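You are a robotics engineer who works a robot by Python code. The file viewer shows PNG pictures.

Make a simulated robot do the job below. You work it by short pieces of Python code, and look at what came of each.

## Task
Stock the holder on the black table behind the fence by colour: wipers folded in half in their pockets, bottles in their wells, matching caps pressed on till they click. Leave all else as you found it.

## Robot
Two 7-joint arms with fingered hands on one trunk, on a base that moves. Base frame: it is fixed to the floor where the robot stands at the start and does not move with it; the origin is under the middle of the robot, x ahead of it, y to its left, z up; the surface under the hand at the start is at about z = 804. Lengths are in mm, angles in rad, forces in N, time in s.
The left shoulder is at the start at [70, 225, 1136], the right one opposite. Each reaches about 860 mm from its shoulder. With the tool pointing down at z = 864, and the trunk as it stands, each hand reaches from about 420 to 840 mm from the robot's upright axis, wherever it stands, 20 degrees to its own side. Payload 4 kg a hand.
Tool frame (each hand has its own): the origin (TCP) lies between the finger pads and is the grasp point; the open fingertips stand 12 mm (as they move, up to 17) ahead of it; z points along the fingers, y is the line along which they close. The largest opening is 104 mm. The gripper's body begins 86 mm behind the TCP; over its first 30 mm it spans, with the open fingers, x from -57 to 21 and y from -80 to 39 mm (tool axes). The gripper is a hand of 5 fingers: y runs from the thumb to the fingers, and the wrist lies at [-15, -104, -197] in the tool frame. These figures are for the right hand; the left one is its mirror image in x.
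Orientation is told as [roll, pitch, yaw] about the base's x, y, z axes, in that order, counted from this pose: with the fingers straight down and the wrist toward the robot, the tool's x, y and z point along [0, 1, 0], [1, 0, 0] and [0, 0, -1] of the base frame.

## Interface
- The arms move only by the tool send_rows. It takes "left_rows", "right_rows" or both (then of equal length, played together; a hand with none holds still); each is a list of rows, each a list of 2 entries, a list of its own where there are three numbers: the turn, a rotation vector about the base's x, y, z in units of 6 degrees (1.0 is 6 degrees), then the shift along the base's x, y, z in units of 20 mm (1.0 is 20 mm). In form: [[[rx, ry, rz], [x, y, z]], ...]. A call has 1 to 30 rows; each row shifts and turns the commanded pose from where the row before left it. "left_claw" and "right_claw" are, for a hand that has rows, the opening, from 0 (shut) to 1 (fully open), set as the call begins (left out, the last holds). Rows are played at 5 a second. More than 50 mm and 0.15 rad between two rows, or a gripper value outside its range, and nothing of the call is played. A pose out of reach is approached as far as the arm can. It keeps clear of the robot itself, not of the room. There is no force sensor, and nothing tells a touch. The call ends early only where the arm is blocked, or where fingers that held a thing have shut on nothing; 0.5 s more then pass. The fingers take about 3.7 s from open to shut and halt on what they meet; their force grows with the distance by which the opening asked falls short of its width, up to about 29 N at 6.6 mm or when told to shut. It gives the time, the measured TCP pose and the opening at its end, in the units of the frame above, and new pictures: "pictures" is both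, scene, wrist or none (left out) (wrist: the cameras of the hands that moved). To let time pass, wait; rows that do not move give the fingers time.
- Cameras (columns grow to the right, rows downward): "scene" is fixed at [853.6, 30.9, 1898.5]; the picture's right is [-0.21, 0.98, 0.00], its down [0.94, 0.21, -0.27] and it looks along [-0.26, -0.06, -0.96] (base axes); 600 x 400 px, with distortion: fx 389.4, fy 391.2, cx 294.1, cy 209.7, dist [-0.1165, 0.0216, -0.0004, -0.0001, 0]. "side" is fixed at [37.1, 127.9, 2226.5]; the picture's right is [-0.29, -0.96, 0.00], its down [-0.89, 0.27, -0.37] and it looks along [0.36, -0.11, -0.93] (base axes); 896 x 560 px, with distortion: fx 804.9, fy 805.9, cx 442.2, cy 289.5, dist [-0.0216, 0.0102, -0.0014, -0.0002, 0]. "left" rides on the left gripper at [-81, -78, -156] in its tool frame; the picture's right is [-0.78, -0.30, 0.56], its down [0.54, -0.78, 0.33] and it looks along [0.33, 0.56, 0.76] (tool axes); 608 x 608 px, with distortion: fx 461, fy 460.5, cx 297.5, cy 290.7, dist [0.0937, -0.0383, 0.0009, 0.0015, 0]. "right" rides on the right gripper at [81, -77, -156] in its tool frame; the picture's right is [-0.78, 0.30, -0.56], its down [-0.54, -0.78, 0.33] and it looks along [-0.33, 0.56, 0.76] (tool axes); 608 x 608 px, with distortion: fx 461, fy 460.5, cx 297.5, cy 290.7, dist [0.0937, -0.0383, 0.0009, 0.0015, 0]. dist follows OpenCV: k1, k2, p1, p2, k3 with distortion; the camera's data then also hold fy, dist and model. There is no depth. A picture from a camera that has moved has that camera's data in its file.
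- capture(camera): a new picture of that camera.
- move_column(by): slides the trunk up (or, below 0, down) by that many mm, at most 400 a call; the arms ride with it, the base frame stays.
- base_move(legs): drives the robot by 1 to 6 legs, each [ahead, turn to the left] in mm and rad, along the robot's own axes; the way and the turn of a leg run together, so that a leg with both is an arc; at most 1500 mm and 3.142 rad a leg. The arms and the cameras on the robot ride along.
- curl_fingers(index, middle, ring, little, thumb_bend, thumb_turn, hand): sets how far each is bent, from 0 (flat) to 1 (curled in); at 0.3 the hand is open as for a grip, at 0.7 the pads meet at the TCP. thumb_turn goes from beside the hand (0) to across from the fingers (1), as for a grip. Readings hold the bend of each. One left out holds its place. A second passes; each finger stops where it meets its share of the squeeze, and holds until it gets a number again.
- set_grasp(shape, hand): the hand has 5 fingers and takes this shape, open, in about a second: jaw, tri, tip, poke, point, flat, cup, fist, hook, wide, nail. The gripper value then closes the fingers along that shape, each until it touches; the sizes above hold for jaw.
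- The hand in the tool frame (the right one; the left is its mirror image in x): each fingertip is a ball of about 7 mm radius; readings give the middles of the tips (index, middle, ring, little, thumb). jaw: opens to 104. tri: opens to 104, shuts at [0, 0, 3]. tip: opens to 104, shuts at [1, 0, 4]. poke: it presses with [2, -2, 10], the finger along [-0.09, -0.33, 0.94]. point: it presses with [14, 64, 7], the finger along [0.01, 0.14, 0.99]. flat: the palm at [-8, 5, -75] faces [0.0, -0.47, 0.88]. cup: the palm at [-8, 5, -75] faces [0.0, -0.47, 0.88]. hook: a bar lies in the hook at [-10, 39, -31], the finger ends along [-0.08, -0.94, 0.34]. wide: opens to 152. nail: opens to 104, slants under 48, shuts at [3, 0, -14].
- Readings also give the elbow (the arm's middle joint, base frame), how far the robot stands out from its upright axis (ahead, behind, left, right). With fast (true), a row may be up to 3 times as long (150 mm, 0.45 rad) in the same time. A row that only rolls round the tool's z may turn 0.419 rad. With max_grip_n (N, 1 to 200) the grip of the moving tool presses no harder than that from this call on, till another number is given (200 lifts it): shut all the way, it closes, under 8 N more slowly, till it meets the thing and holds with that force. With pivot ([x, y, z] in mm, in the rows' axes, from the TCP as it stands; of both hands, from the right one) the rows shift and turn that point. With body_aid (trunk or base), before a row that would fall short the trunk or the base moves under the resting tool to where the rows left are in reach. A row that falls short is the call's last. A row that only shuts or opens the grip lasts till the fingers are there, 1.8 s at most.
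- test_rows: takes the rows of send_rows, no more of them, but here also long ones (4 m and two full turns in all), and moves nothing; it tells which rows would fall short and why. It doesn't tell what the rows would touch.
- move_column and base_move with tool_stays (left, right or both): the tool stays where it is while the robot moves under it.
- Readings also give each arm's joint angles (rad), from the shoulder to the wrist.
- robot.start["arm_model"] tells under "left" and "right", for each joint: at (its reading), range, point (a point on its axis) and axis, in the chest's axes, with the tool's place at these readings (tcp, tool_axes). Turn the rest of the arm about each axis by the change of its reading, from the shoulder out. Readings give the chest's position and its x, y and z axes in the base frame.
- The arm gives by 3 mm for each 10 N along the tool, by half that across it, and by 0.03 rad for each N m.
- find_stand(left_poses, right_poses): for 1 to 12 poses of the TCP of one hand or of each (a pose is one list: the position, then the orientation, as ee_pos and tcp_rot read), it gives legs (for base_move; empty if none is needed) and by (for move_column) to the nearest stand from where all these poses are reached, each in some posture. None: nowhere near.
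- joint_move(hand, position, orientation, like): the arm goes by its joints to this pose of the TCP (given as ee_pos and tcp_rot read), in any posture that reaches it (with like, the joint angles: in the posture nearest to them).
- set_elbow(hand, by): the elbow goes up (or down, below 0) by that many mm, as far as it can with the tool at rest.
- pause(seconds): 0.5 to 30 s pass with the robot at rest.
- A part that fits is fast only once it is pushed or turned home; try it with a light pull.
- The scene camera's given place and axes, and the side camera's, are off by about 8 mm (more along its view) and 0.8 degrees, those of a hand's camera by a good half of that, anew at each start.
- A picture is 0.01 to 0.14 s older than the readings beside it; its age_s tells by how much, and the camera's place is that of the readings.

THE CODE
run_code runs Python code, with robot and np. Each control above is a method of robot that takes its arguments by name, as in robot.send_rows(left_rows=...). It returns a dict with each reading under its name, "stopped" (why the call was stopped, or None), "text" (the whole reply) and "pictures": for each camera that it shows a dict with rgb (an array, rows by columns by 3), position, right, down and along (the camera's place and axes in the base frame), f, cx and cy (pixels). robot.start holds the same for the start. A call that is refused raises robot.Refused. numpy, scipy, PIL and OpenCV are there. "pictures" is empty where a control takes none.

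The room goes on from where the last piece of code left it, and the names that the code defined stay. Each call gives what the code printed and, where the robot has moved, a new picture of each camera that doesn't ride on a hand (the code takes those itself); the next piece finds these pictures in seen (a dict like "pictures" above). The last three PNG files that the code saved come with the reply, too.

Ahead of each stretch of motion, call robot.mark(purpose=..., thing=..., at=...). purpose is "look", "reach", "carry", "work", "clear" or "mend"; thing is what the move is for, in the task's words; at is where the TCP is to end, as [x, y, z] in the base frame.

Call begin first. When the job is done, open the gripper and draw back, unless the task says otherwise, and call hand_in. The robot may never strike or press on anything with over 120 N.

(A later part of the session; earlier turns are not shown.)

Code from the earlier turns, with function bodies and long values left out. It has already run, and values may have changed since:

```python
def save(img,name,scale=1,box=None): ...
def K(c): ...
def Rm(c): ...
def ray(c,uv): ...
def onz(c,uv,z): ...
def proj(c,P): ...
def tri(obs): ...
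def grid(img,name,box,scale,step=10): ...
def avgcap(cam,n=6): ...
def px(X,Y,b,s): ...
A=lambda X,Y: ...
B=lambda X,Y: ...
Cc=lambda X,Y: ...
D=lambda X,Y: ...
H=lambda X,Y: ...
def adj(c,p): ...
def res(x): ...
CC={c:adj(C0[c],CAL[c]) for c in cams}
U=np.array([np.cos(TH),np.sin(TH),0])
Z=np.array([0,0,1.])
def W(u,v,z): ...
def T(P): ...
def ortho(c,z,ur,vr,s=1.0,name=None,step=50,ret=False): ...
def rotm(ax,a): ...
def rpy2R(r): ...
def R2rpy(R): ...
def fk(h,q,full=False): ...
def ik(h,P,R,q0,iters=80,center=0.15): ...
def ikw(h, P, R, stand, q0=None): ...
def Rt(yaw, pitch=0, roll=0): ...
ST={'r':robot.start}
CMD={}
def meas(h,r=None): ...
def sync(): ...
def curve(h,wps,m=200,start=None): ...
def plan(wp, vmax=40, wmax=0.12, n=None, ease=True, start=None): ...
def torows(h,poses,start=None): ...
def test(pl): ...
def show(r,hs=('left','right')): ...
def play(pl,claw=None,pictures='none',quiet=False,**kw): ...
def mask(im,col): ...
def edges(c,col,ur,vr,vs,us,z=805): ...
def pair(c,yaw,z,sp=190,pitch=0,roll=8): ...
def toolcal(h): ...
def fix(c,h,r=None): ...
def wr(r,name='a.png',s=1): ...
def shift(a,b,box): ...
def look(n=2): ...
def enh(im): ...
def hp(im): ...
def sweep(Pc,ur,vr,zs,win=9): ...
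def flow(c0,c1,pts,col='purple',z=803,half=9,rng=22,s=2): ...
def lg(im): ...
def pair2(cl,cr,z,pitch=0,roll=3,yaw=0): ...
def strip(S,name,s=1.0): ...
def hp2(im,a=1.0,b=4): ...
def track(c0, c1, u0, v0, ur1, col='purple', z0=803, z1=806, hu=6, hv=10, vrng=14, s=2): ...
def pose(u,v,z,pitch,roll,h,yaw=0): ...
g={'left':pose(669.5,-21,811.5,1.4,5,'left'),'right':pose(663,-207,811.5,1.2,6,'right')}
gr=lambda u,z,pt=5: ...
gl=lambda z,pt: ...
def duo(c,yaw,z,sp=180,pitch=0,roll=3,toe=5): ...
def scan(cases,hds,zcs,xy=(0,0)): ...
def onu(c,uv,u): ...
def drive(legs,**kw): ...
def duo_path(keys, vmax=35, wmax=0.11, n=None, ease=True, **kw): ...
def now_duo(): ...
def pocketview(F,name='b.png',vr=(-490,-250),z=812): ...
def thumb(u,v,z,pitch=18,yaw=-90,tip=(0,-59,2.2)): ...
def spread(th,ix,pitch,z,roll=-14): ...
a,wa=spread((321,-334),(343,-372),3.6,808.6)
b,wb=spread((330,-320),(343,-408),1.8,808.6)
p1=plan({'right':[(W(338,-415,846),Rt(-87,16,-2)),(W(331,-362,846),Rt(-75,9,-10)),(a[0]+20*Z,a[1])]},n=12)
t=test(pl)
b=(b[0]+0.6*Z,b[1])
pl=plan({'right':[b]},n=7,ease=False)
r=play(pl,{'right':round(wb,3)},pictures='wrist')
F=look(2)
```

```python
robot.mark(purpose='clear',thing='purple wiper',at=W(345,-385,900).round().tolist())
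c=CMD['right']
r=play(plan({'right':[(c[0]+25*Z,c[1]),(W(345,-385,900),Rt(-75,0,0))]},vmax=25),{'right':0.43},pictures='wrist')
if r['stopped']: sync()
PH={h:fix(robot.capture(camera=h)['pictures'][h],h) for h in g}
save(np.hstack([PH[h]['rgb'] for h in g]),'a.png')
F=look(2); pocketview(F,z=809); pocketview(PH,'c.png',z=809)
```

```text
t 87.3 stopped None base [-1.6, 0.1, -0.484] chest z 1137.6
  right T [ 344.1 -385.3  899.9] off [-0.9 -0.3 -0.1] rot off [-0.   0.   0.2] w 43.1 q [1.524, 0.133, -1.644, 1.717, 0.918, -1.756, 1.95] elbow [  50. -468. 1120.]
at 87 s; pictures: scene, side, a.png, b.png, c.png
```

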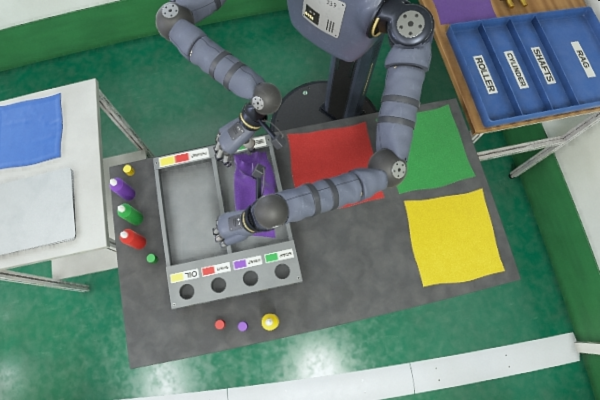

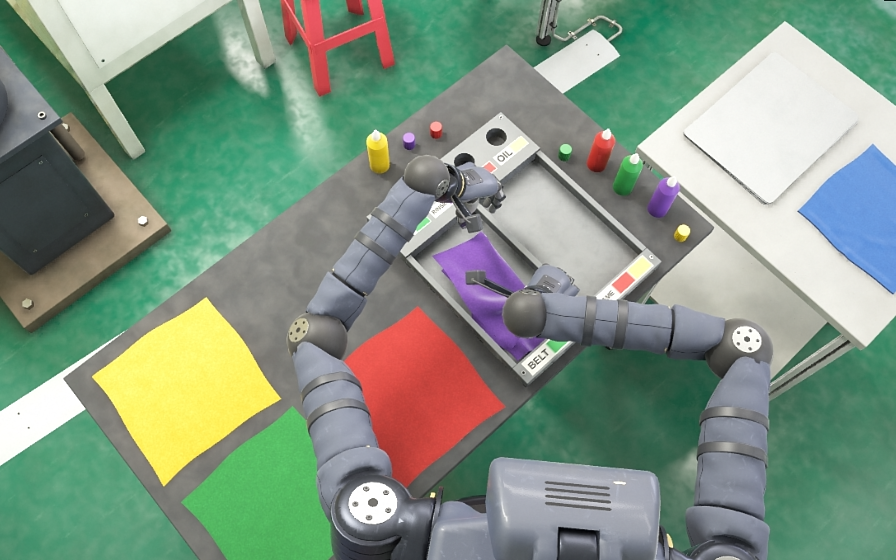

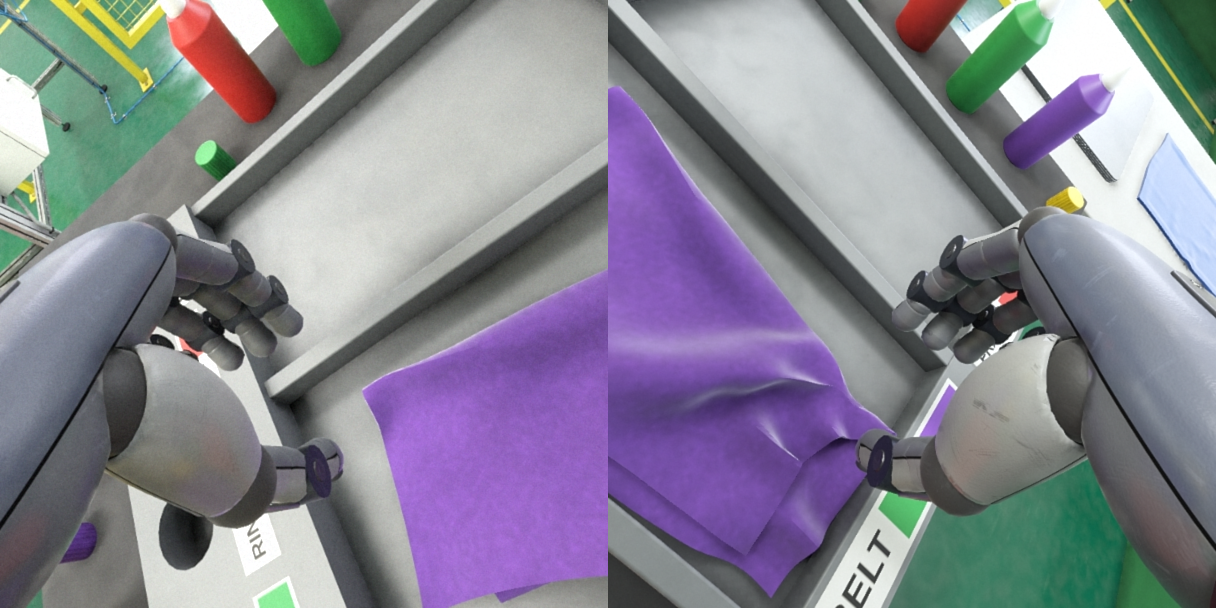

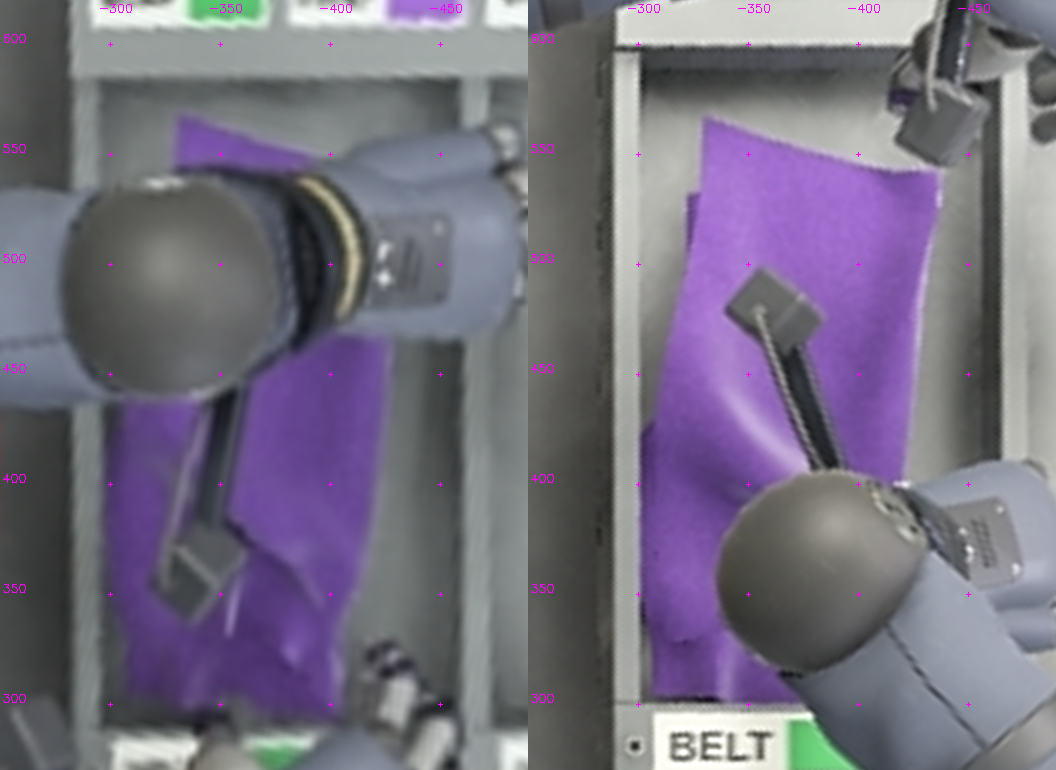

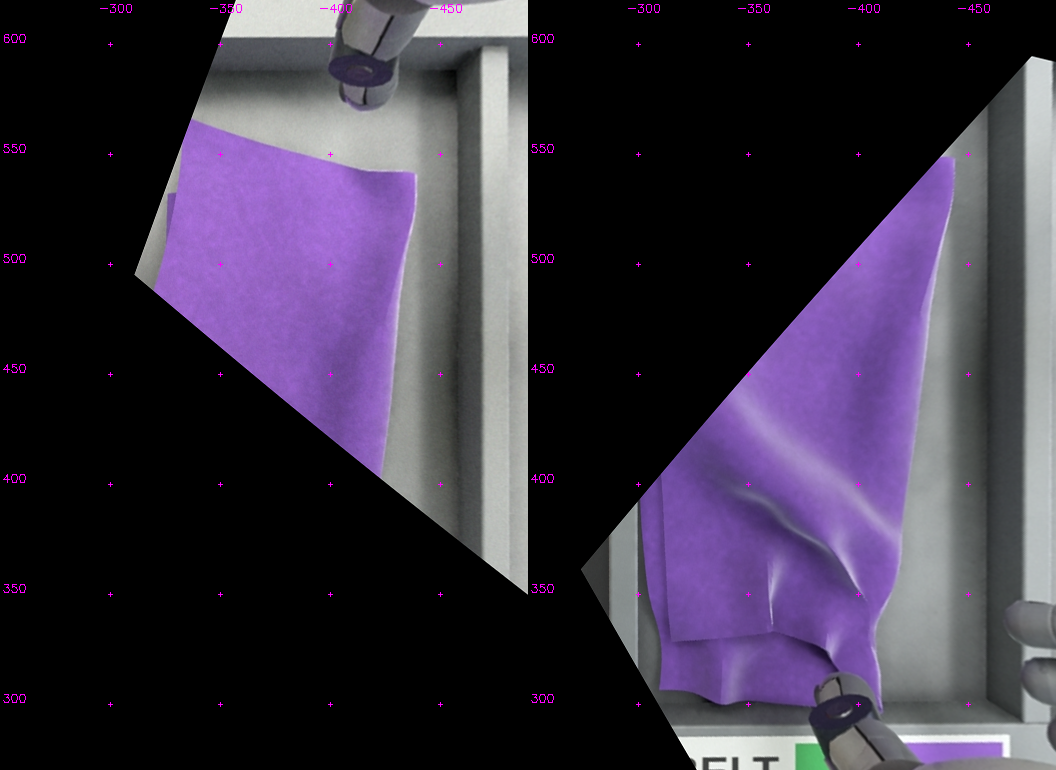

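```python
F=look(3)
for c in ('scene','side'):
    print(c,'red'); edges(CC[c],'red',(245,530),(-270,35),[-10,-22,-60,-114,-170,-205,-220],[280,350,388,420,490],z=804)
    print(c,'yellow'); edges(CC[c],'yellow',(525,820),(25,325),[70,85,130,178,230,270,285],[570,640,675,710,780],z=804)
    print(c,'green'); edges(F[c],'green',(245,530),(35,325),[70,85,130,178,230,270,285],[280,350,388,420,490],z=804)
cs={'red0':duo((383,-114),0,815,pitch=5,sp=184),'red1':duo((420,-114),0,955,sp=184)}
scan(cs,(-5,-15,-25,-35,-45),(1136,1200,1260))
cs={'grn0':duo((383,177),0,815,pitch=5,sp=184),'grn1':duo((420,177),0,955,sp=184),'yel0':duo((670,176),0,815,pitch=5,sp=184),'yel1':duo((712,176),0,815,pitch=5,sp=184)}
scan(cs,(25,15,5,-5,-15),(1136,1200,1260))
cs={'R0':duo((444,-645),-90,925,pitch=18,sp=184),'R1':duo((444,-503),-90,835,pitch=25,sp=184),'L0':duo((444,-265),-90,925,pitch=-3,sp=184),'L1':duo((444,-425),-90,838,pitch=-25,sp=184)}
scan(cs,(-50,-55,-60,-65,-70),(1136,1200,1260))
```

```text
scene red
  v -10 u 268.5 394.0 mid 331.25
  v -22 u 270.0 398.5 mid 334.25
  v -60 u 270.0 477.5 mid 373.75
  v -114 u 266.5 523.0 mid 394.75
  v -170 u 266.0 516.0 mid 391.0
  v -205 u 261.0 511.5 mid 386.25
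  v -220 u 258.5 511.5 mid 385.0
  u 280 v -233.0 17.0 mid -108.0
  u 350 v -240.5 4.0 mid -118.25
  u 388 v -245.5 -6.0 mid -125.75
  u 420 v -246.0 -27.0 mid -136.5
  u 490 v -243.5 -80.0 mid -161.75
scene yellow
  v 70 u 539.0 793.5 mid 666.25
  v 85 u 541.5 794.5 mid 668.0
  v 130 u 547.5 801.5 mid 674.5
  v 178 u 549.5 808.0 mid 678.75
  v 230 u 553.5 805.0 mid 679.25
  v 270 u 554.5 805.0 mid 679.75
  v 285 u 553.5 805.5 mid 679.5
  u 570 v 56.5 310.5 mid 183.5
  u 640 v 48.0 305.5 mid 176.75
  u 675 v 43.5 303.0 mid 173.25
  u 710 v 42.5 299.0 mid 170.75
  u 780 v 44.0 296.5 mid 170.25
scene green
  v 70 u 485.0 514.0 mid 499.5
  v 85 u 472.0 512.5 mid 492.25
  v 130 u 382.0 515.0 mid 448.5
  v 178 u 294.0 519.0 mid 406.5
  v 230 u 270.0 514.0 mid 392.0
  v 270 u 266.0 510.5 mid 388.25
  v 285 u 264.5 510.0 mid 387.25
  u 280 v 183.0 296.5 mid 239.75
  u 350 v 148.0 297.5 mid 222.75
  u 388 v 127.0 297.0 mid 212.0
  u 420 v 110.0 295.0 mid 202.5
  u 490 v 60.0 298.5 mid 179.25
side red
  v -10 u 269.0 518.5 mid 393.75
  v -22 u 270.0 518.0 mid 394.0
  v -60 u 270.5 519.0 mid 394.75
  v -114 u 267.0 522.0 mid 394.5
  v -170 u 266.0 515.0 mid 390.5
  v -205 u 261.0 510.5 mid 385.75
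  v -220 u 258.5 510.0 mid 384.25
  u 280 v -232.0 17.0 mid -107.5
  u 350 v -239.5 13.5 mid -113.0
  u 388 v -244.0 11.0 mid -116.5
  u 420 v -245.0 7.5 mid -118.75
  u 490 v -242.5 5.0 mid -118.75
side yellow
  v 70 u 539.5 793.0 mid 666.25
  v 85 u 542.5 793.5 mid 668.0
  v 130 u 657.5 800.0 mid 728.75
  v 178 u 631.5 806.5 mid 719.0
  v 230 u 615.0 803.0 mid 709.0
  v 270 u 559.5 804.0 mid 681.75
  v 285 u 554.5 805.0 mid 679.75
  u 570 v 58.5 308.0 mid 183.25
  u 640 v 163.5 303.5 mid 233.5
  u 675 v 65.0 301.0 mid 183.0
  u 710 v 44.0 296.5 mid 170.25
  u 780 v 47.5 293.5 mid 170.5
side green
  v 70 u 440.0 513.5 mid 476.75
  v 85 u 408.5 513.0 mid 460.75
  v 130 u 331.0 516.0 mid 423.5
  v 178 u 270.5 520.0 mid 395.25
  v 230 u 317.5 515.0 mid 416.25
  v 270 u 353.5 511.5 mid 432.5
  v 285 u 367.0 510.5 mid 438.75
  u 280 v 155.5 188.5 mid 172.0
  u 350 v 124.5 266.5 mid 195.5
  u 388 v 103.5 298.5 mid 201.0
  u 420 v 80.0 296.5 mid 188.25
  u 490 v 54.0 299.0 mid 176.5
chest 1136
red0      -5:0.20j6/0.06j4 -15:0.11j4/0.18j4 -25:0.00j4/0.31j4 -35:  --  /0.45j4 -45:  --  /0.59j4
red1      -5:0.25j4/0.11j4 -15:0.11j4/0.25j4 -25:  --  /0.40j4 -35:  --  /0.56j4 -45:  --  /0.54j2
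chest 1200
red0      -5:0.31j6/0.19j4 -15:0.24j4/0.30j4 -25:0.14j4/0.42j4 -35:0.05j4/0.56j4 -45:  --  /0.64j2
red1      -5:0.26j4/0.12j4 -15:0.12j4/0.26j4 -25:  --  /0.41j4 -35:  --  /0.57j4 -45:  --  /0.54j2
chest 1260
red0      -5:0.48j6/0.35j4 -15:0.39j4/0.45j4 -25:0.30j4/0.57j4 -35:0.22j4/0.69j4 -45:0.15j4/0.63j2
red1      -5:0.31j4/0.18j4 -15:0.18j4/0.32j4 -25:0.05j4/0.46j4 -35:  --  /0.61j4 -45:  --  /0.54j2
chest 1136
grn0      25:0.34j4/  --   15:0.21j4/0.04j6 5:0.09j4/0.15j6 -5:0.00j4/0.23j6 -15:  --  /0.30j2
grn1      25:0.43j4/0.14j4 15:0.28j4/0.27j4 5:0.14j4/0.41j4 -5:0.03j4/0.44j2 -15:  --  /0.27j2
yel0      25:0.47j2/0.62j6 15:0.76j2/0.69j6 5:1.03j2/0.52j2 -5:0.98j4/0.26j2 -15:0.84j4/  --  
yel1      25:  --  /0.71j6 15:0.61j2/0.71j2 5:0.92j2/0.45j2 -5:1.09j6/0.12j2 -15:1.02j4/  --  
chest 1200
grn0      25:0.45j4/0.24j6 15:0.33j4/0.24j6 5:0.22j4/0.28j6 -5:0.14j4/0.35j6 -15:0.09j4/0.34j2
grn1      25:0.44j4/0.15j4 15:0.29j4/0.29j4 5:0.16j4/0.42j4 -5:0.04j4/0.44j2 -15:  --  /0.27j2
yel0      25:0.39j2/0.75j6 15:0.71j2/0.72j2 5:0.99j2/0.48j2 -5:1.09j4/0.21j2 -15:0.94j4/  --  
yel1      25:  --  /0.84j6 15:0.54j2/0.66j2 5:0.86j2/0.39j2 -5:1.15j2/  --   -15:1.13j4/  --  
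chest 1260
grn0      25:0.59j4/0.39j6 15:0.47j4/0.42j6 5:0.38j4/0.46j6 -5:0.30j4/0.49j2 -15:0.26j4/0.36j2
grn1      25:0.49j4/0.21j4 15:0.34j4/0.30j6 5:0.21j4/0.35j6 -5:0.11j4/0.40j6 -15:0.03j4/0.29j2
yel0      25:0.10j4/0.88j2 15:0.64j2/0.66j2 5:0.92j2/0.42j2 -5:1.19j2/0.10j2 -15:1.08j4/  --  
yel1      25:  --  /0.84j2 15:  --  /0.60j2 5:0.76j4/0.29j2 -5:1.02j4/  --   -15:1.21j4/  --  
chest 1136
R0        -50:  --  /0.39j6 -55:  --  /0.46j6 -60:0.19j4/0.42j2 -65:0.59j4/0.28j2 -70:0.78j4/0.12j2
R1        -50:0.85j2/0.24j6 -55:1.00j2/0.25j6 -60:1.15j2/0.28j6 -65:1.14j4/0.23j2 -70:1.06j4/0.12j2
L0        -50:0.76j6/0.25j2 -55:0.69j4/0.17j2 -60:0.63j4/0.09j2 -65:0.57j4/0.01j2 -70:0.52j4/  --  
L1        -50:0.58j4/0.50j6 -55:0.61j6/0.51j6 -60:0.60j6/0.44j2 -65:0.60j6/0.31j2 -70:0.61j6/0.17j2
chest 1200
R0        -50:  --  /0.49j6 -55:  --  /0.53j2 -60:  --  /0.40j2 -65:0.46j4/0.25j2 -70:0.69j4/0.08j2
R1        -50:0.78j2/0.34j6 -55:0.93j2/0.36j6 -60:1.08j2/0.30j2 -65:1.13j5/0.20j2 -70:1.07j5/0.09j2
L0        -50:0.79j4/0.25j2 -55:0.72j4/0.17j2 -60:0.65j4/0.09j2 -65:0.60j4/0.01j2 -70:0.55j4/  --  
L1        -50:0.40j4/0.50j6 -55:0.67j4/0.52j6 -60:0.69j6/0.41j2 -65:0.69j6/0.28j2 -70:0.70j6/0.14j2
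chest 1260
R0        -50:  --  /0.59j6 -55:  --  /0.49j2 -60:  --  /0.35j2 -65:  --  /0.19j2 -70:0.51j4/  --  
R1        -50:0.61j4/0.44j2 -55:0.78j4/0.36j2 -60:0.92j4/0.26j2 -65:0.98j5/0.14j2 -70:0.71j3/0.02j2
L0        -50:0.85j4/0.26j2 -55:0.78j4/0.18j2 -60:0.71j4/0.11j2 -65:0.66j4/0.03j2 -70:0.61j4/  --  
L1        -50:  --  /0.54j6 -55:0.45j4/0.49j2 -60:0.69j4/0.37j2 -65:0.79j6/0.24j2 -70:0.79j6/0.09j2
at 87 s; pictures: none, as the robot has not moved
```

```python
robot.mark(purpose='reach',thing='red wiper',at=W(381.5,-209.5,812).round().tolist())
r=robot.move_column(by=64); ST['r']=r; sync()
r=drive([[0,np.radians(37)]])
def pick_pose(c,du,z,pitch=5): return {h:pose(c[h][0]+du,c[h][1],z,pitch,3,h,-5 if h=='left' else 5) for h in ('left','right')}
cen={'left':(394,-23.5),'right':(386,-209.5)}
mid={'left':(W(520,-5,925),Rt(-25,3,-3)),'right':(W(440,-195,925),Rt(-10,3,3))}
a=pick_pose(cen,0,865); b=pick_pose(cen,-4.5,830)
pl=plan({h:[mid[h],a[h],b[h]] for h in a},vmax=36)
print(len(pl['left']))
c=pick_pose(cen,-4.5,812.3); d=pick_pose(cen,41,812.3)
t=test({h:pl[h]+[c[h],d[h]] for h in a})
```

```text
t 90.9 stopped None base [0.5, 2.6, 0.167] chest z 1199.4
  left T [684.6 -13.6 968.9] off [0. 0. 0.] rot off [0. 0. 0.] w 45.0 q [1.119, 0.524, -0.834, 1.258, 1.213, -1.293, -0.222] elbow [ 425.  277. 1084.]
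  right T [507.6 -99.9 963.9] off [0. 0. 0.] rot off [0. 0. 0.] w 43.1 q [1.534, 0.131, -1.648, 1.716, 0.929, -1.752, 1.953] elbow [ 322. -342. 1186.]
12
every row is in reach
left fingertips at the last pose, as now bent (base frame): [[436.0, 164.0, 812.0], [429.0, 180.0, 811.0], [424.0, 195.0, 814.0], [420.0, 211.0, 825.0], [376.0, 149.0, 807.0]]
right fingertips at the last pose, as now bent (base frame): [[497.0, 7.0, 811.0], [506.0, -8.0, 811.0], [515.0, -23.0, 813.0], [524.0, -36.0, 825.0], [448.0, -28.0, 807.0]]
at 91 s; pictures: scene, side
```

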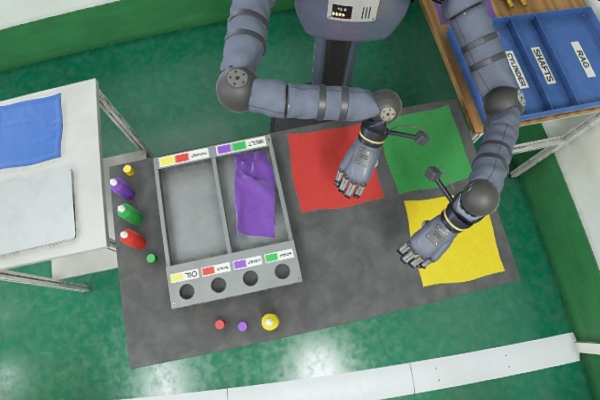

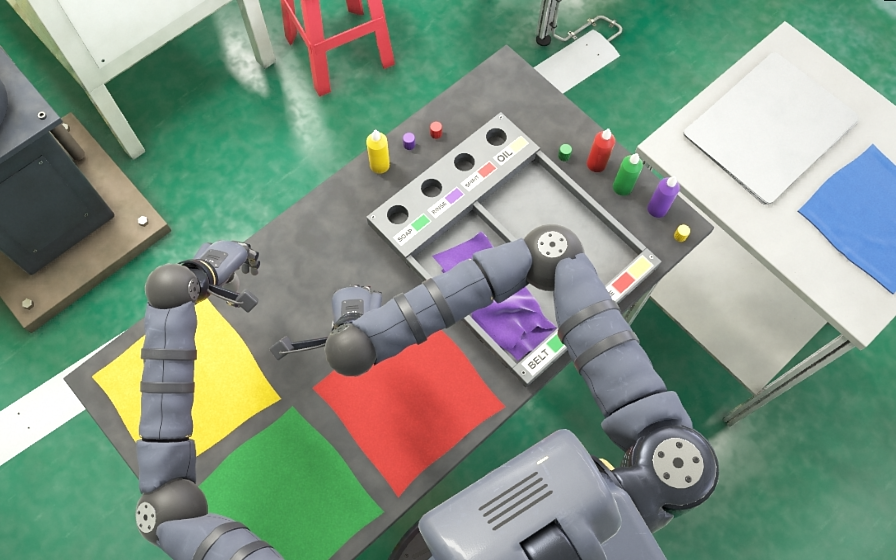

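```python
r=play(pl,{'left':0.43,'right':0.43},pictures='wrist')
PR0={h:fix(r['pictures'][h],h) for h in g}
if not r['stopped']:
    seq=[(-4.5,822),(-4.5,815),(-4.5,812.3),(-2,812.3),(4,812.3),(12,812.3),(20,812.3),(28,812.3),(35,812.3),(39.5,812.3),(41,812.3)]
    r=play({h:[pick_pose(cen,du,z)[h] for du,z in seq] for h in g},pictures='wrist')
    for h in g: print(r[h+'_fingertips'])
else: sync()
PR1={h:fix(r['pictures'][h],h) for h in g}
save(np.hstack([PR1[h]['rgb'] for h in g]),'a.png')
F=look(2)
def clothview(F,ur,vr,name='b.png',z=804): save(np.hstack([ortho(F[c],z,ur,vr,1.9) for c in F]),name)
clothview(F,(240,550),(-290,50)); clothview(PR1,(280,560),(-290,50),'c.png')
```

```text
t 93.8 stopped None base [0.5, 2.6, 0.167] chest z 1198.7
  left T [389.4 -23.5 830.1] off [-0.1 -0.   0.1] rot off [ 0.3 -0.1 -0.1] w 45.0 q [0.449, 0.534, -1.223, 2.299, -0.124, -1.78, 1.41] elbow [294. 311. 937.]
  right T [ 380.8 -208.9  830.2] off [-0.7  0.6  0.2] rot off [-0.1 -0.2  0.2] w 43.1 q [1.288, 0.838, -1.97, 2.253, 0.229, -1.044, 1.552] elbow [ 165. -518. 1126.]
t 96.5 stopped None base [0.5, 2.6, 0.167] chest z 1200.3
  left T [431.3 -23.9 815.9] off [-3.7 -0.4  3.6] rot off [-0.1  0.4 -0.2] w 44.0 q [0.487, 0.564, -1.168, 2.18, -0.035, -1.641, 1.391] elbow [305. 318. 949.]
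  right T [ 425.6 -209.3  814.3] off [-1.4  0.2  2. ] rot off [-0.2 -0.1  0.1] w 42.1 q [1.288, 0.754, -1.95, 2.075, 0.288, -0.946, 1.52] elbow [ 187. -503. 1123.]
[[-6.5, 29.5, 4.0], [10.7, 29.0, 4.2], [26.8, 29.4, 0.2], [43.0, 32.0, -12.0], [0.1, -31.5, 2.7]]
[[5.3, 28.7, 4.0], [-11.4, 28.7, 3.0], [-28.9, 30.3, 1.0], [-43.1, 32.3, -12.3], [0.0, -27.3, 2.5]]
at 96 s; pictures: scene, side, a.png, b.png, c.png
```

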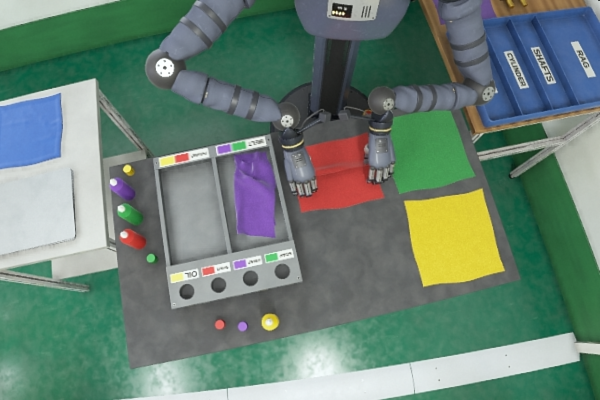

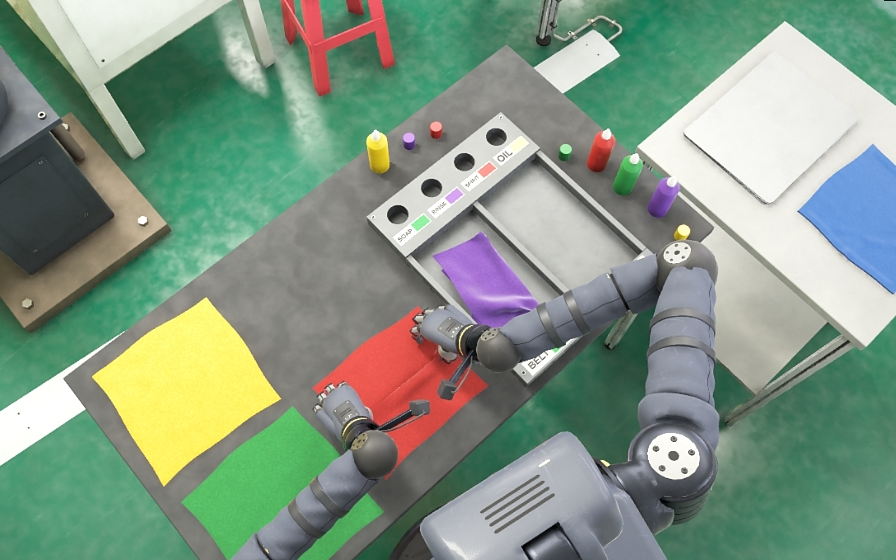

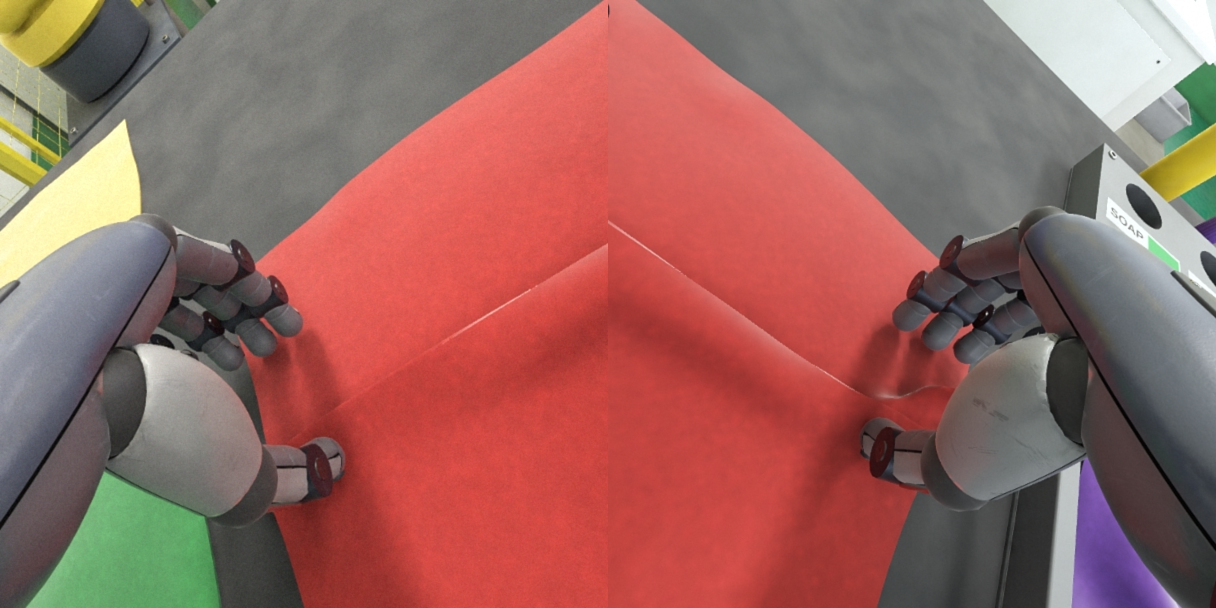

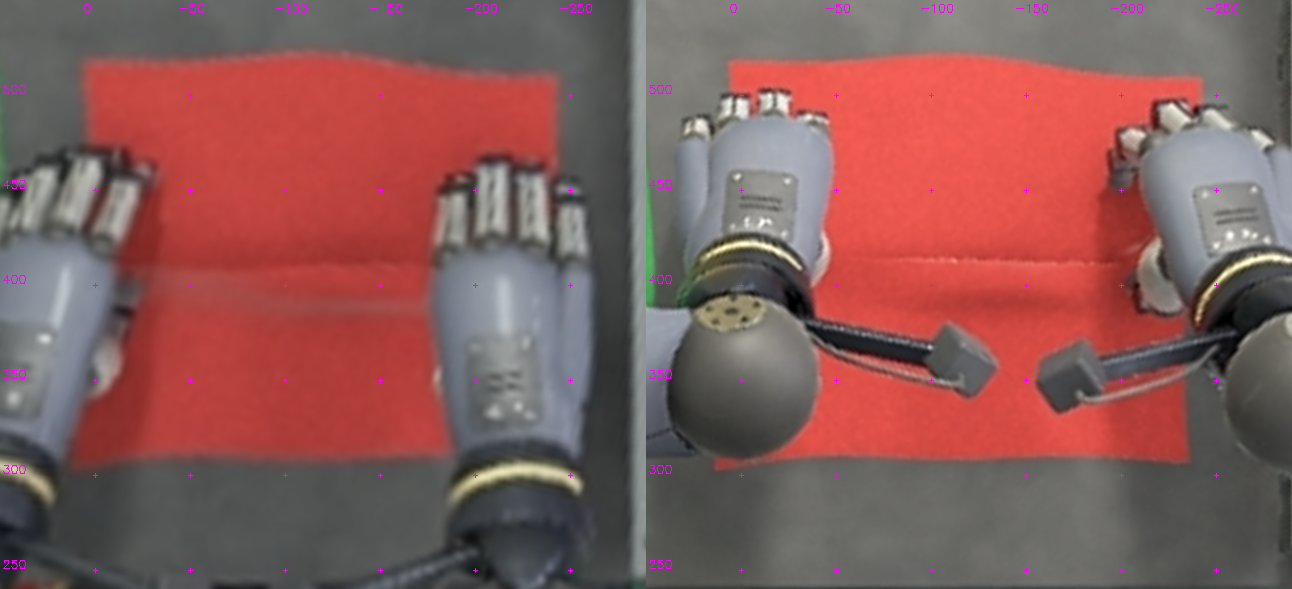

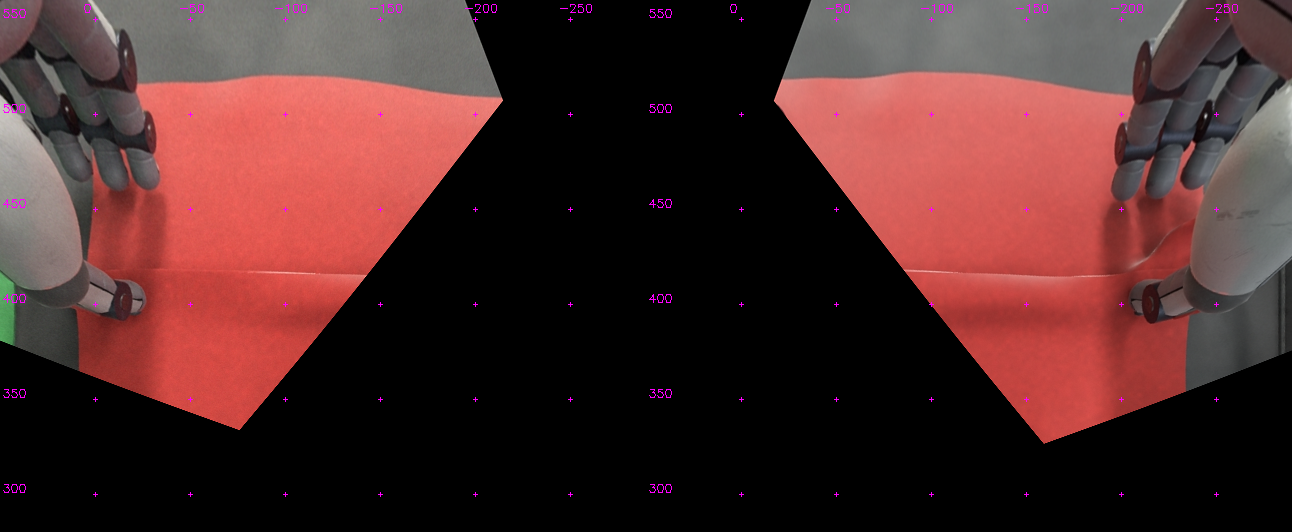

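```python
robot.mark(purpose='mend',thing='red wiper',at=pick_pose(cen,-20,812.6)['right'][0].round().tolist())
seq=[(38,819),(31,821),(24,819),(22,814),(22,812.8),(17,812.8),(9,812.8),(0,812.8),(-9,812.8),(-16,812.8),(-20,812.8)]
pl={h:[pick_pose(cen,du,z)[h] for du,z in seq] for h in g}
t=test(pl)
if 'every row is in reach' in t['text']:
    r=play(pl,pictures='wrist')
    if r['stopped']: sync()
    PR2={h:fix(r['pictures'][h],h) for h in g}
    F=look(2); clothview(F,(240,550),(-290,50)); clothview(PR2,(250,530),(-290,50),'c.png')
    for c in F:
        print(c); edges(F[c],'red',(245,540),(-270,35),[-10,-23,-60,-114,-170,-209,-225],[280,490],z=804)
```

```text
every row is in reach
left fingertips at the last pose, as now bent (base frame): [[380.0, 139.0, 812.0], [374.0, 154.0, 811.0], [369.0, 170.0, 814.0], [364.0, 186.0, 826.0], [321.0, 124.0, 808.0]]
right fingertips at the last pose, as now bent (base frame): [[442.0, -19.0, 812.0], [451.0, -33.0, 811.0], [460.0, -48.0, 813.0], [468.0, -61.0, 826.0], [396.0, -51.0, 809.0]]
t 99.2 stopped None base [0.6, 2.6, 0.167] chest z 1199.2
  left T [376.5 -23.1 815.9] off [2.5 0.4 3.1] rot off [ 0.2 -0.3 -0. ] w 44.5 q [0.412, 0.534, -1.262, 2.288, -0.18, -1.763, 1.44] elbow [285. 313. 933.]
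  right T [ 367.7 -209.   815.4] off [1.7 0.5 2.6] rot off [-0.  -0.3  0.1] w 44.9 q [1.227, 0.852, -1.979, 2.26, 0.148, -1.049, 1.574] elbow [ 156. -519. 1114.]
scene
  v -10 u 414.0 497.5 mid 455.75
  v -23 u 289.0 498.5 mid 393.75
  v -60 u 287.5 502.5 mid 395.0
  v -114 u 281.0 508.0 mid 394.5
  v -170 u 276.5 502.0 mid 389.25
  v -209 u 405.5 496.5 mid 451.0
  v -225 u 404.5 495.5 mid 450.0
  u 280 v -179.0 -120.0 mid -149.5
  u 490 v -241.0 7.5 mid -116.75
side
  v -10 u 444.0 497.0 mid 470.5
  v -23 u 444.0 498.0 mid 471.0
  v -60 u 288.0 501.5 mid 394.75
  v -114 u 312.5 507.5 mid 410.0
  v -170 u 300.0 501.0 mid 400.5
  v -209 u 267.5 495.5 mid 381.5
  v -225 u 267.5 494.5 mid 381.0
  u 280 v -224.5 -130.5 mid -177.5
  u 490 v -240.5 8.0 mid -116.25
at 99 s; pictures: scene, side, b.png, c.png
```

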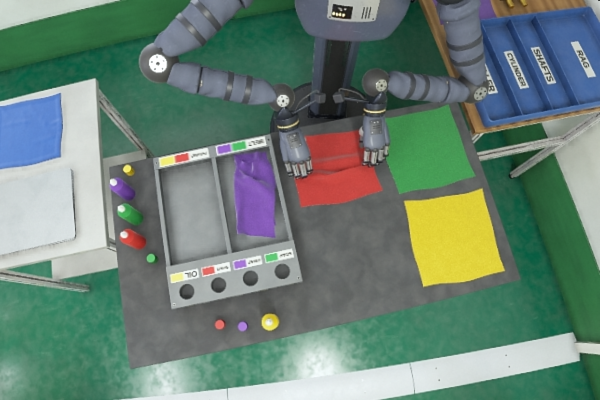

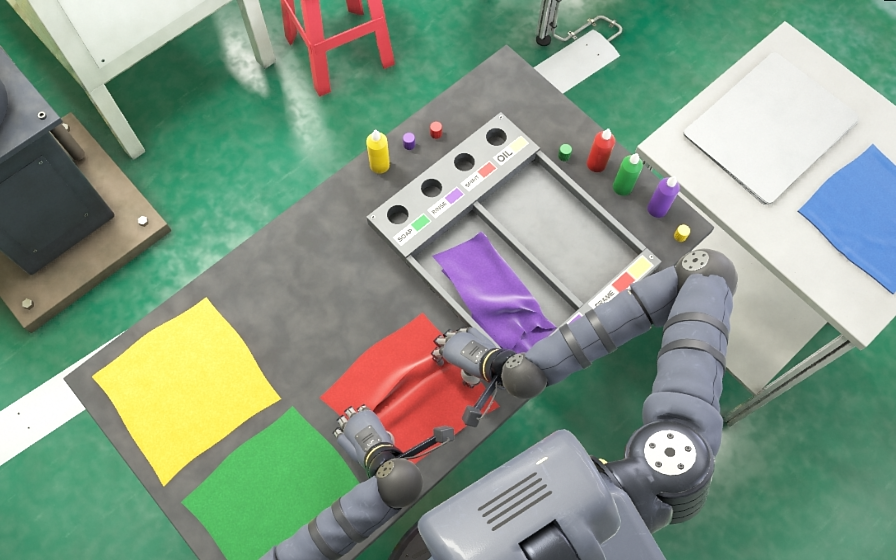

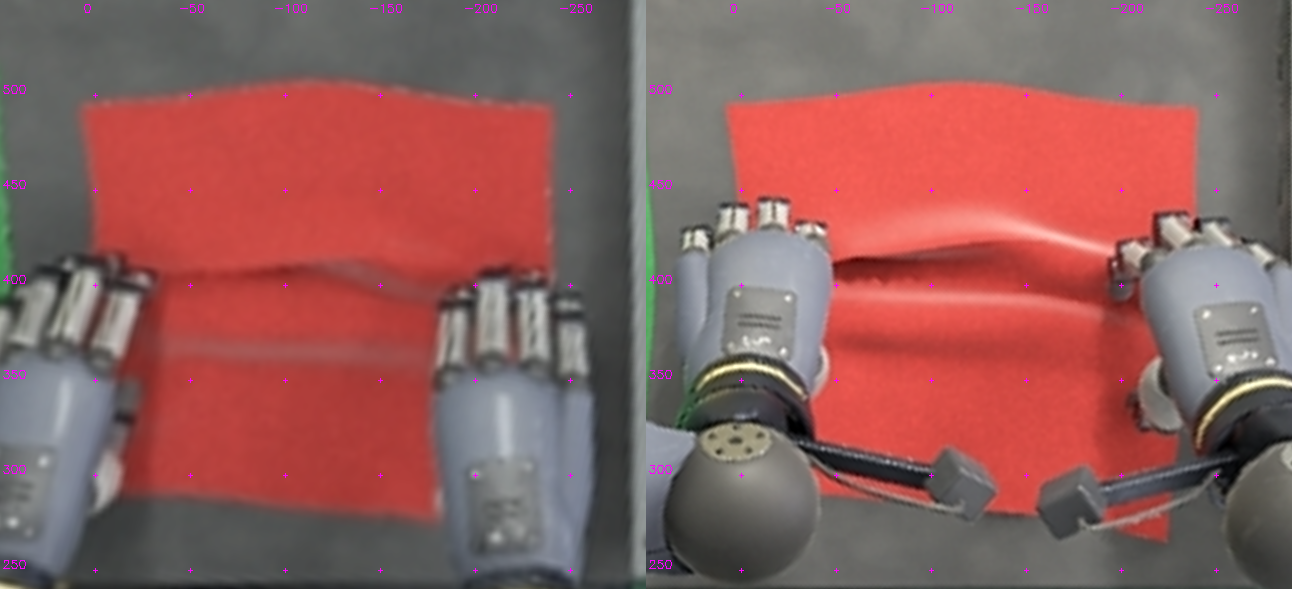

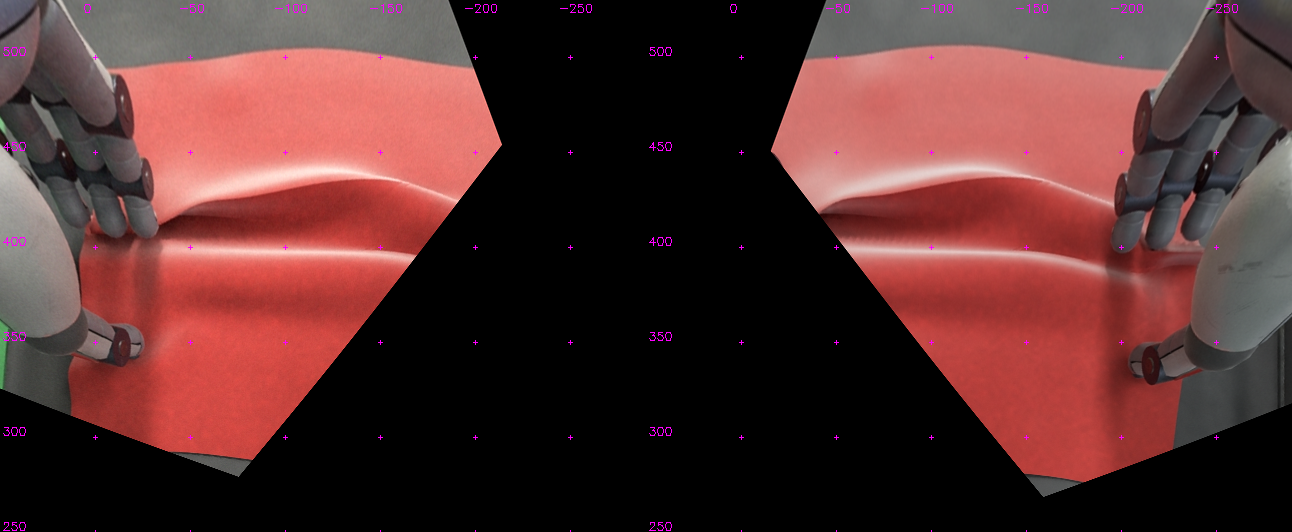

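```python
PR2={h:fix(avgcap(h,5),h) for h in g}
def boost(im):
    x=im.astype(np.float32); gch=x[...,1]*0.5+x[...,0]*0.25+x[...,2]*0.25
    lo,hi=np.percentile(gch,[3,97]); return np.repeat(np.clip((gch-lo)/(hi-lo),0,1)[...,None]*255,3,2).astype(np.uint8)
save(np.hstack([PR2['left']['rgb'][150:608,150:608],PR2['right']['rgb'][150:608,0:458]]),'a.png',1.5)
for h,v0 in (('left',-50),('left',-75),('right',-160),('right',-183)):
    o=[]
    for u0 in range(490,310,-12):
        b=track(PR0[h],PR2[h],u0,v0,(u0-25,u0+28),col='red',vrng=8)
        if b and b[0]>0.55: o.append('%d:%.0f(%.2f)'%(u0,b[1],b[0]))
    print(h,v0,' '.join(o))
```

```text
left -50 490:468(0.59) 394:388(0.55) 382:392(0.56) 370:385(0.70) 358:372(0.63) 346:361(0.63) 334:350(0.65) 322:338(0.69)
left -75 346:361(0.66) 334:349(0.77) 322:303(0.85)
right -160 490:472(0.77) 478:461(0.69) 466:450(0.78) 406:408(0.66) 382:347(0.55) 358:367(0.76) 346:354(0.85) 334:342(0.80) 322:331(0.85)
right -183 490:472(0.60) 478:460(0.76) 466:450(0.72) 454:438(0.58) 418:450(0.55) 394:370(0.58) 382:374(0.72) 370:375(0.66) 358:364(0.82) 346:351(0.66) 334:340(0.72) 322:328(0.59)
at 99 s; pictures: a.png
```

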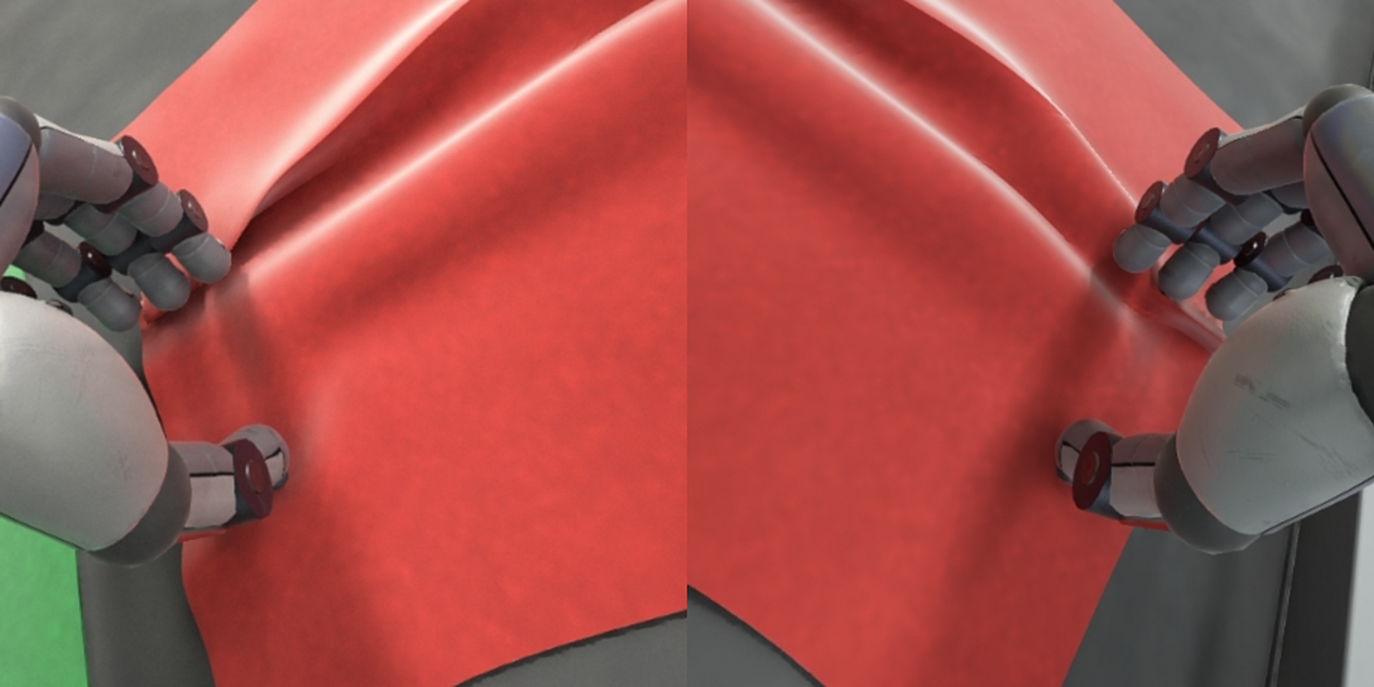

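```python
def tp(h,u,v,z,pitch=5): return pose(u+29.5,v,z,pitch,3,h,-5 if h=='left' else 5)   # u: the thumb tip
vs={'left':-23.5,'right':-209.5}
robot.mark(purpose='mend',thing='red wiper',at=tp('right',504,-209.5,813)[0].round().tolist())
ul=[346,352,378,415,450,468,472,472,476,485,496,507,514,516]; ur_=[338,345,372,410,447,466,470,470,473,480,489,497,502,504]
zs=[824,834,838,838,834,825,817,813,813,813,813,813,813,813]
pl={'left':[tp('left',u,vs['left'],z) for u,z in zip(ul,zs)],'right':[tp('right',u,vs['right'],z) for u,z in zip(ur_,zs)]}
r=play(pl,pictures='wrist')
if r['stopped']: sync()
PR3={h:fix(r['pictures'][h],h) for h in g}
F=look(2); clothview(F,(240,580),(-290,50))
for c in F:
    print(c); edges(F[c],'red',(245,570),(-270,35),[-10,-23,-60,-114,-170,-209,-225],[290,390],z=804)
```

```text
t 102.4 stopped None base [0.5, 2.6, 0.167] chest z 1199.0
  left T [543.9 -24.  815.8] off [-1.6 -0.5  2.8] rot off [ 0.   0.2 -0.3] w 43.5 q [0.627, 0.559, -1.047, 1.897, 0.147, -1.424, 1.251] elbow [339. 308. 971.]
  right T [ 532.6 -209.5  814.8] off [-0.9 -0.   1.8] rot off [-0.2 -0.1  0.2] w 43.2 q [1.375, 0.562, -1.936, 1.703, 0.531, -0.754, 1.379] elbow [ 240. -463. 1136.]
scene
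  v -10 u 291.0 472.5 mid 381.75
  v -23 u 291.5 538.5 mid 415.0
  v -60 u 289.0 536.5 mid 412.75
  v -114 u 282.5 536.0 mid 409.25
  v -170 u 278.5 525.0 mid 401.75
  v -209 u 271.0 284.0 mid 277.5
  u 290 v -200.0 22.5 mid -88.75
  u 390 v -187.0 8.0 mid -89.5
side
  v -10 u 292.0 439.5 mid 365.75
  v -23 u 292.0 447.5 mid 369.75
  v -60 u 288.5 535.5 mid 412.0
  v -114 u 283.0 535.0 mid 409.0
  v -170 u 278.5 526.5 mid 402.5
  v -209 u 271.0 520.0 mid 395.5
  v -225 u 304.0 479.5 mid 391.75
  u 290 v -223.5 25.5 mid -99.0
  u 390 v -238.0 15.5 mid -111.25
at 102 s; pictures: scene, side, b.png
```

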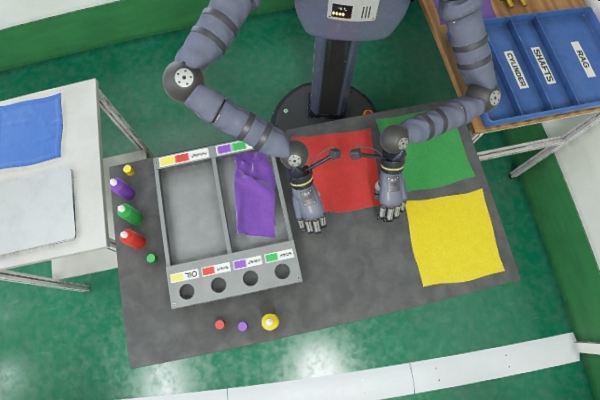

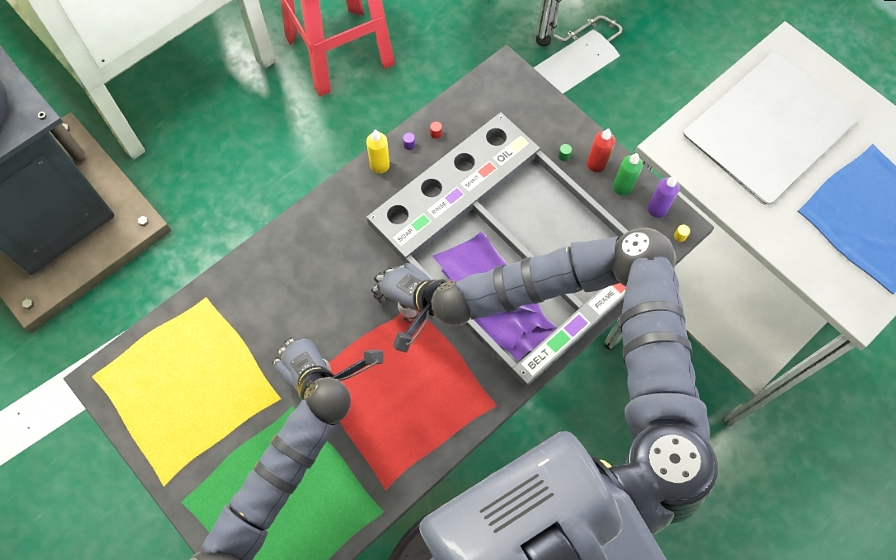

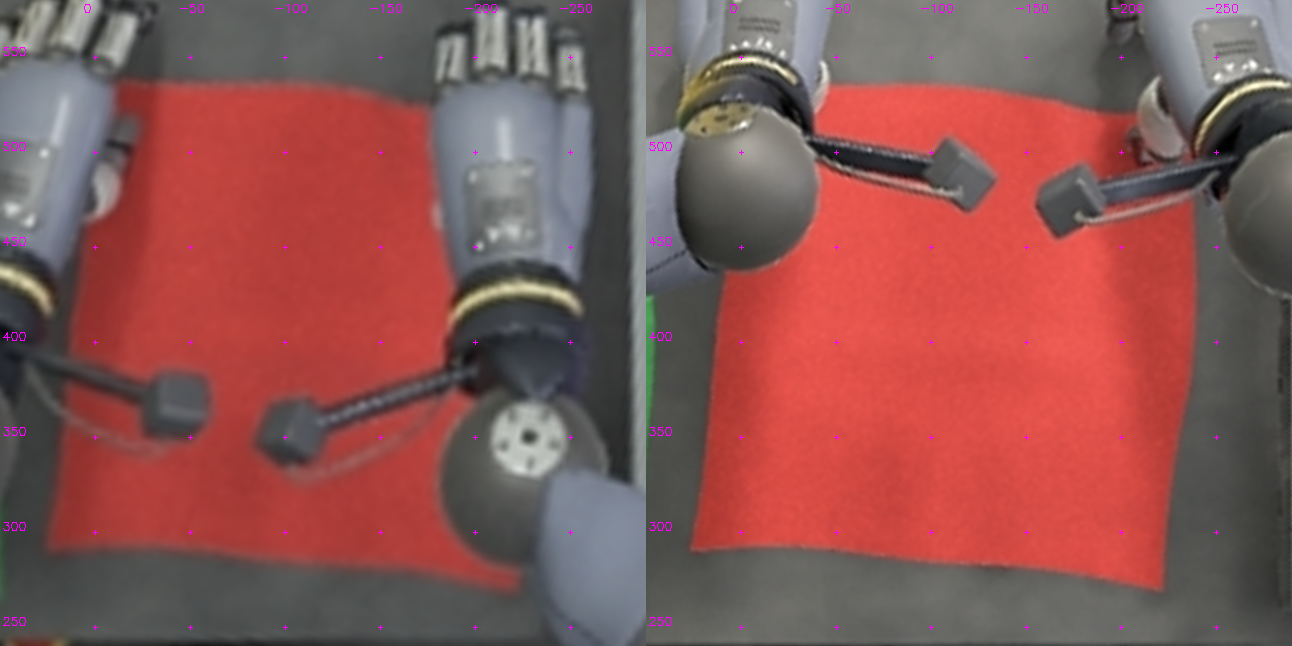

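```python
def mk(c,yaw,sp=186):
    a=np.radians(yaw)
    def f(s,z,pitch=5,half=29.5):   # s: the thumb tip ahead of the middle line
        d=s+half; return duo((c[0]+d*np.cos(a),c[1]+d*np.sin(a)),yaw,z,sp=sp,pitch=pitch)
    return f
f=mk((405.5,-113),-5.9)
robot.mark(purpose='reach',thing='red wiper',at=f(11,813)['right'][0].round().tolist())
p1=plan({h:[(CMD[h][0]+16*Z-12*U,CMD[h][1]),f(5,830)[h],f(-14,822)[h]] for h in g},vmax=28)
seq=[(-14,816),(-14,813),(-12,813),(-7,813),(-1,813),(5,813),(9,813),(11,813)]
r=play({h:p1[h]+[f(s,z)[h] for s,z in seq] for h in g},pictures='wrist')
if r['stopped']: sync()
for h in g: print(r[h+'_fingertips'][4])
PR4={h:fix(r['pictures'][h],h) for h in g}
save(np.hstack([PR4['left']['rgb'][150:608,150:608],PR4['right']['rgb'][150:608,0:458]]),'a.png',1.5)
F=look(2); clothview(F,(240,580),(-290,50)); clothview(PR4,(300,580),(-290,50),'c.png')
for c in F:
    print(c); edges(F[c],'red',(245,570),(-270,35),[-10,-23,-60,-114,-170,-205,-220],[330,490],z=804)
```

```text
t 106.0 stopped None base [0.5, 2.6, 0.167] chest z 1199.8
  left T [452.3 -25.  816. ] off [-3.1 -0.3  3. ] rot off [-0.1  0.4 -0.1] w 45.0 q [0.525, 0.606, -1.143, 2.145, 0.047, -1.524, 1.3] elbow [314. 327. 960.]
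  right T [ 434.1 -209.2  814.5] off [-2.1  0.5  1.5] rot off [-0.2  0.   0.1] w 42.4 q [1.283, 0.71, -1.934, 2.061, 0.298, -1.049, 1.6] elbow [ 199. -494. 1118.]
[0.0, -31.4, 2.8]
[0.6, -27.3, 3.4]
scene
  v -10 u 316.0 537.5 mid 426.75
  v -23 u 316.5 537.0 mid 426.75
  v -60 u 312.0 536.0 mid 424.0
  v -114 u 306.0 536.5 mid 421.25
  v -170 u 303.0 527.5 mid 415.25
  v -205 u 471.0 523.0 mid 497.0
  v -220 u 473.5 521.5 mid 497.5
  u 330 v -180.5 22.5 mid -79.0
  u 490 v -240.5 -18.5 mid -129.5
side
  v -10 u 316.0 537.0 mid 426.5
  v -23 u 316.0 536.5 mid 426.25
  v -60 u 312.5 535.0 mid 423.75
  v -114 u 306.0 536.0 mid 421.0
  v -170 u 302.5 527.0 mid 414.75
  v -205 u 296.5 521.5 mid 409.0
  v -220 u 294.5 520.5 mid 407.5
  u 330 v -226.0 23.0 mid -101.5
  u 490 v -202.5 -51.0 mid -126.75
at 106 s; pictures: scene, side, a.png, b.png, c.png
```

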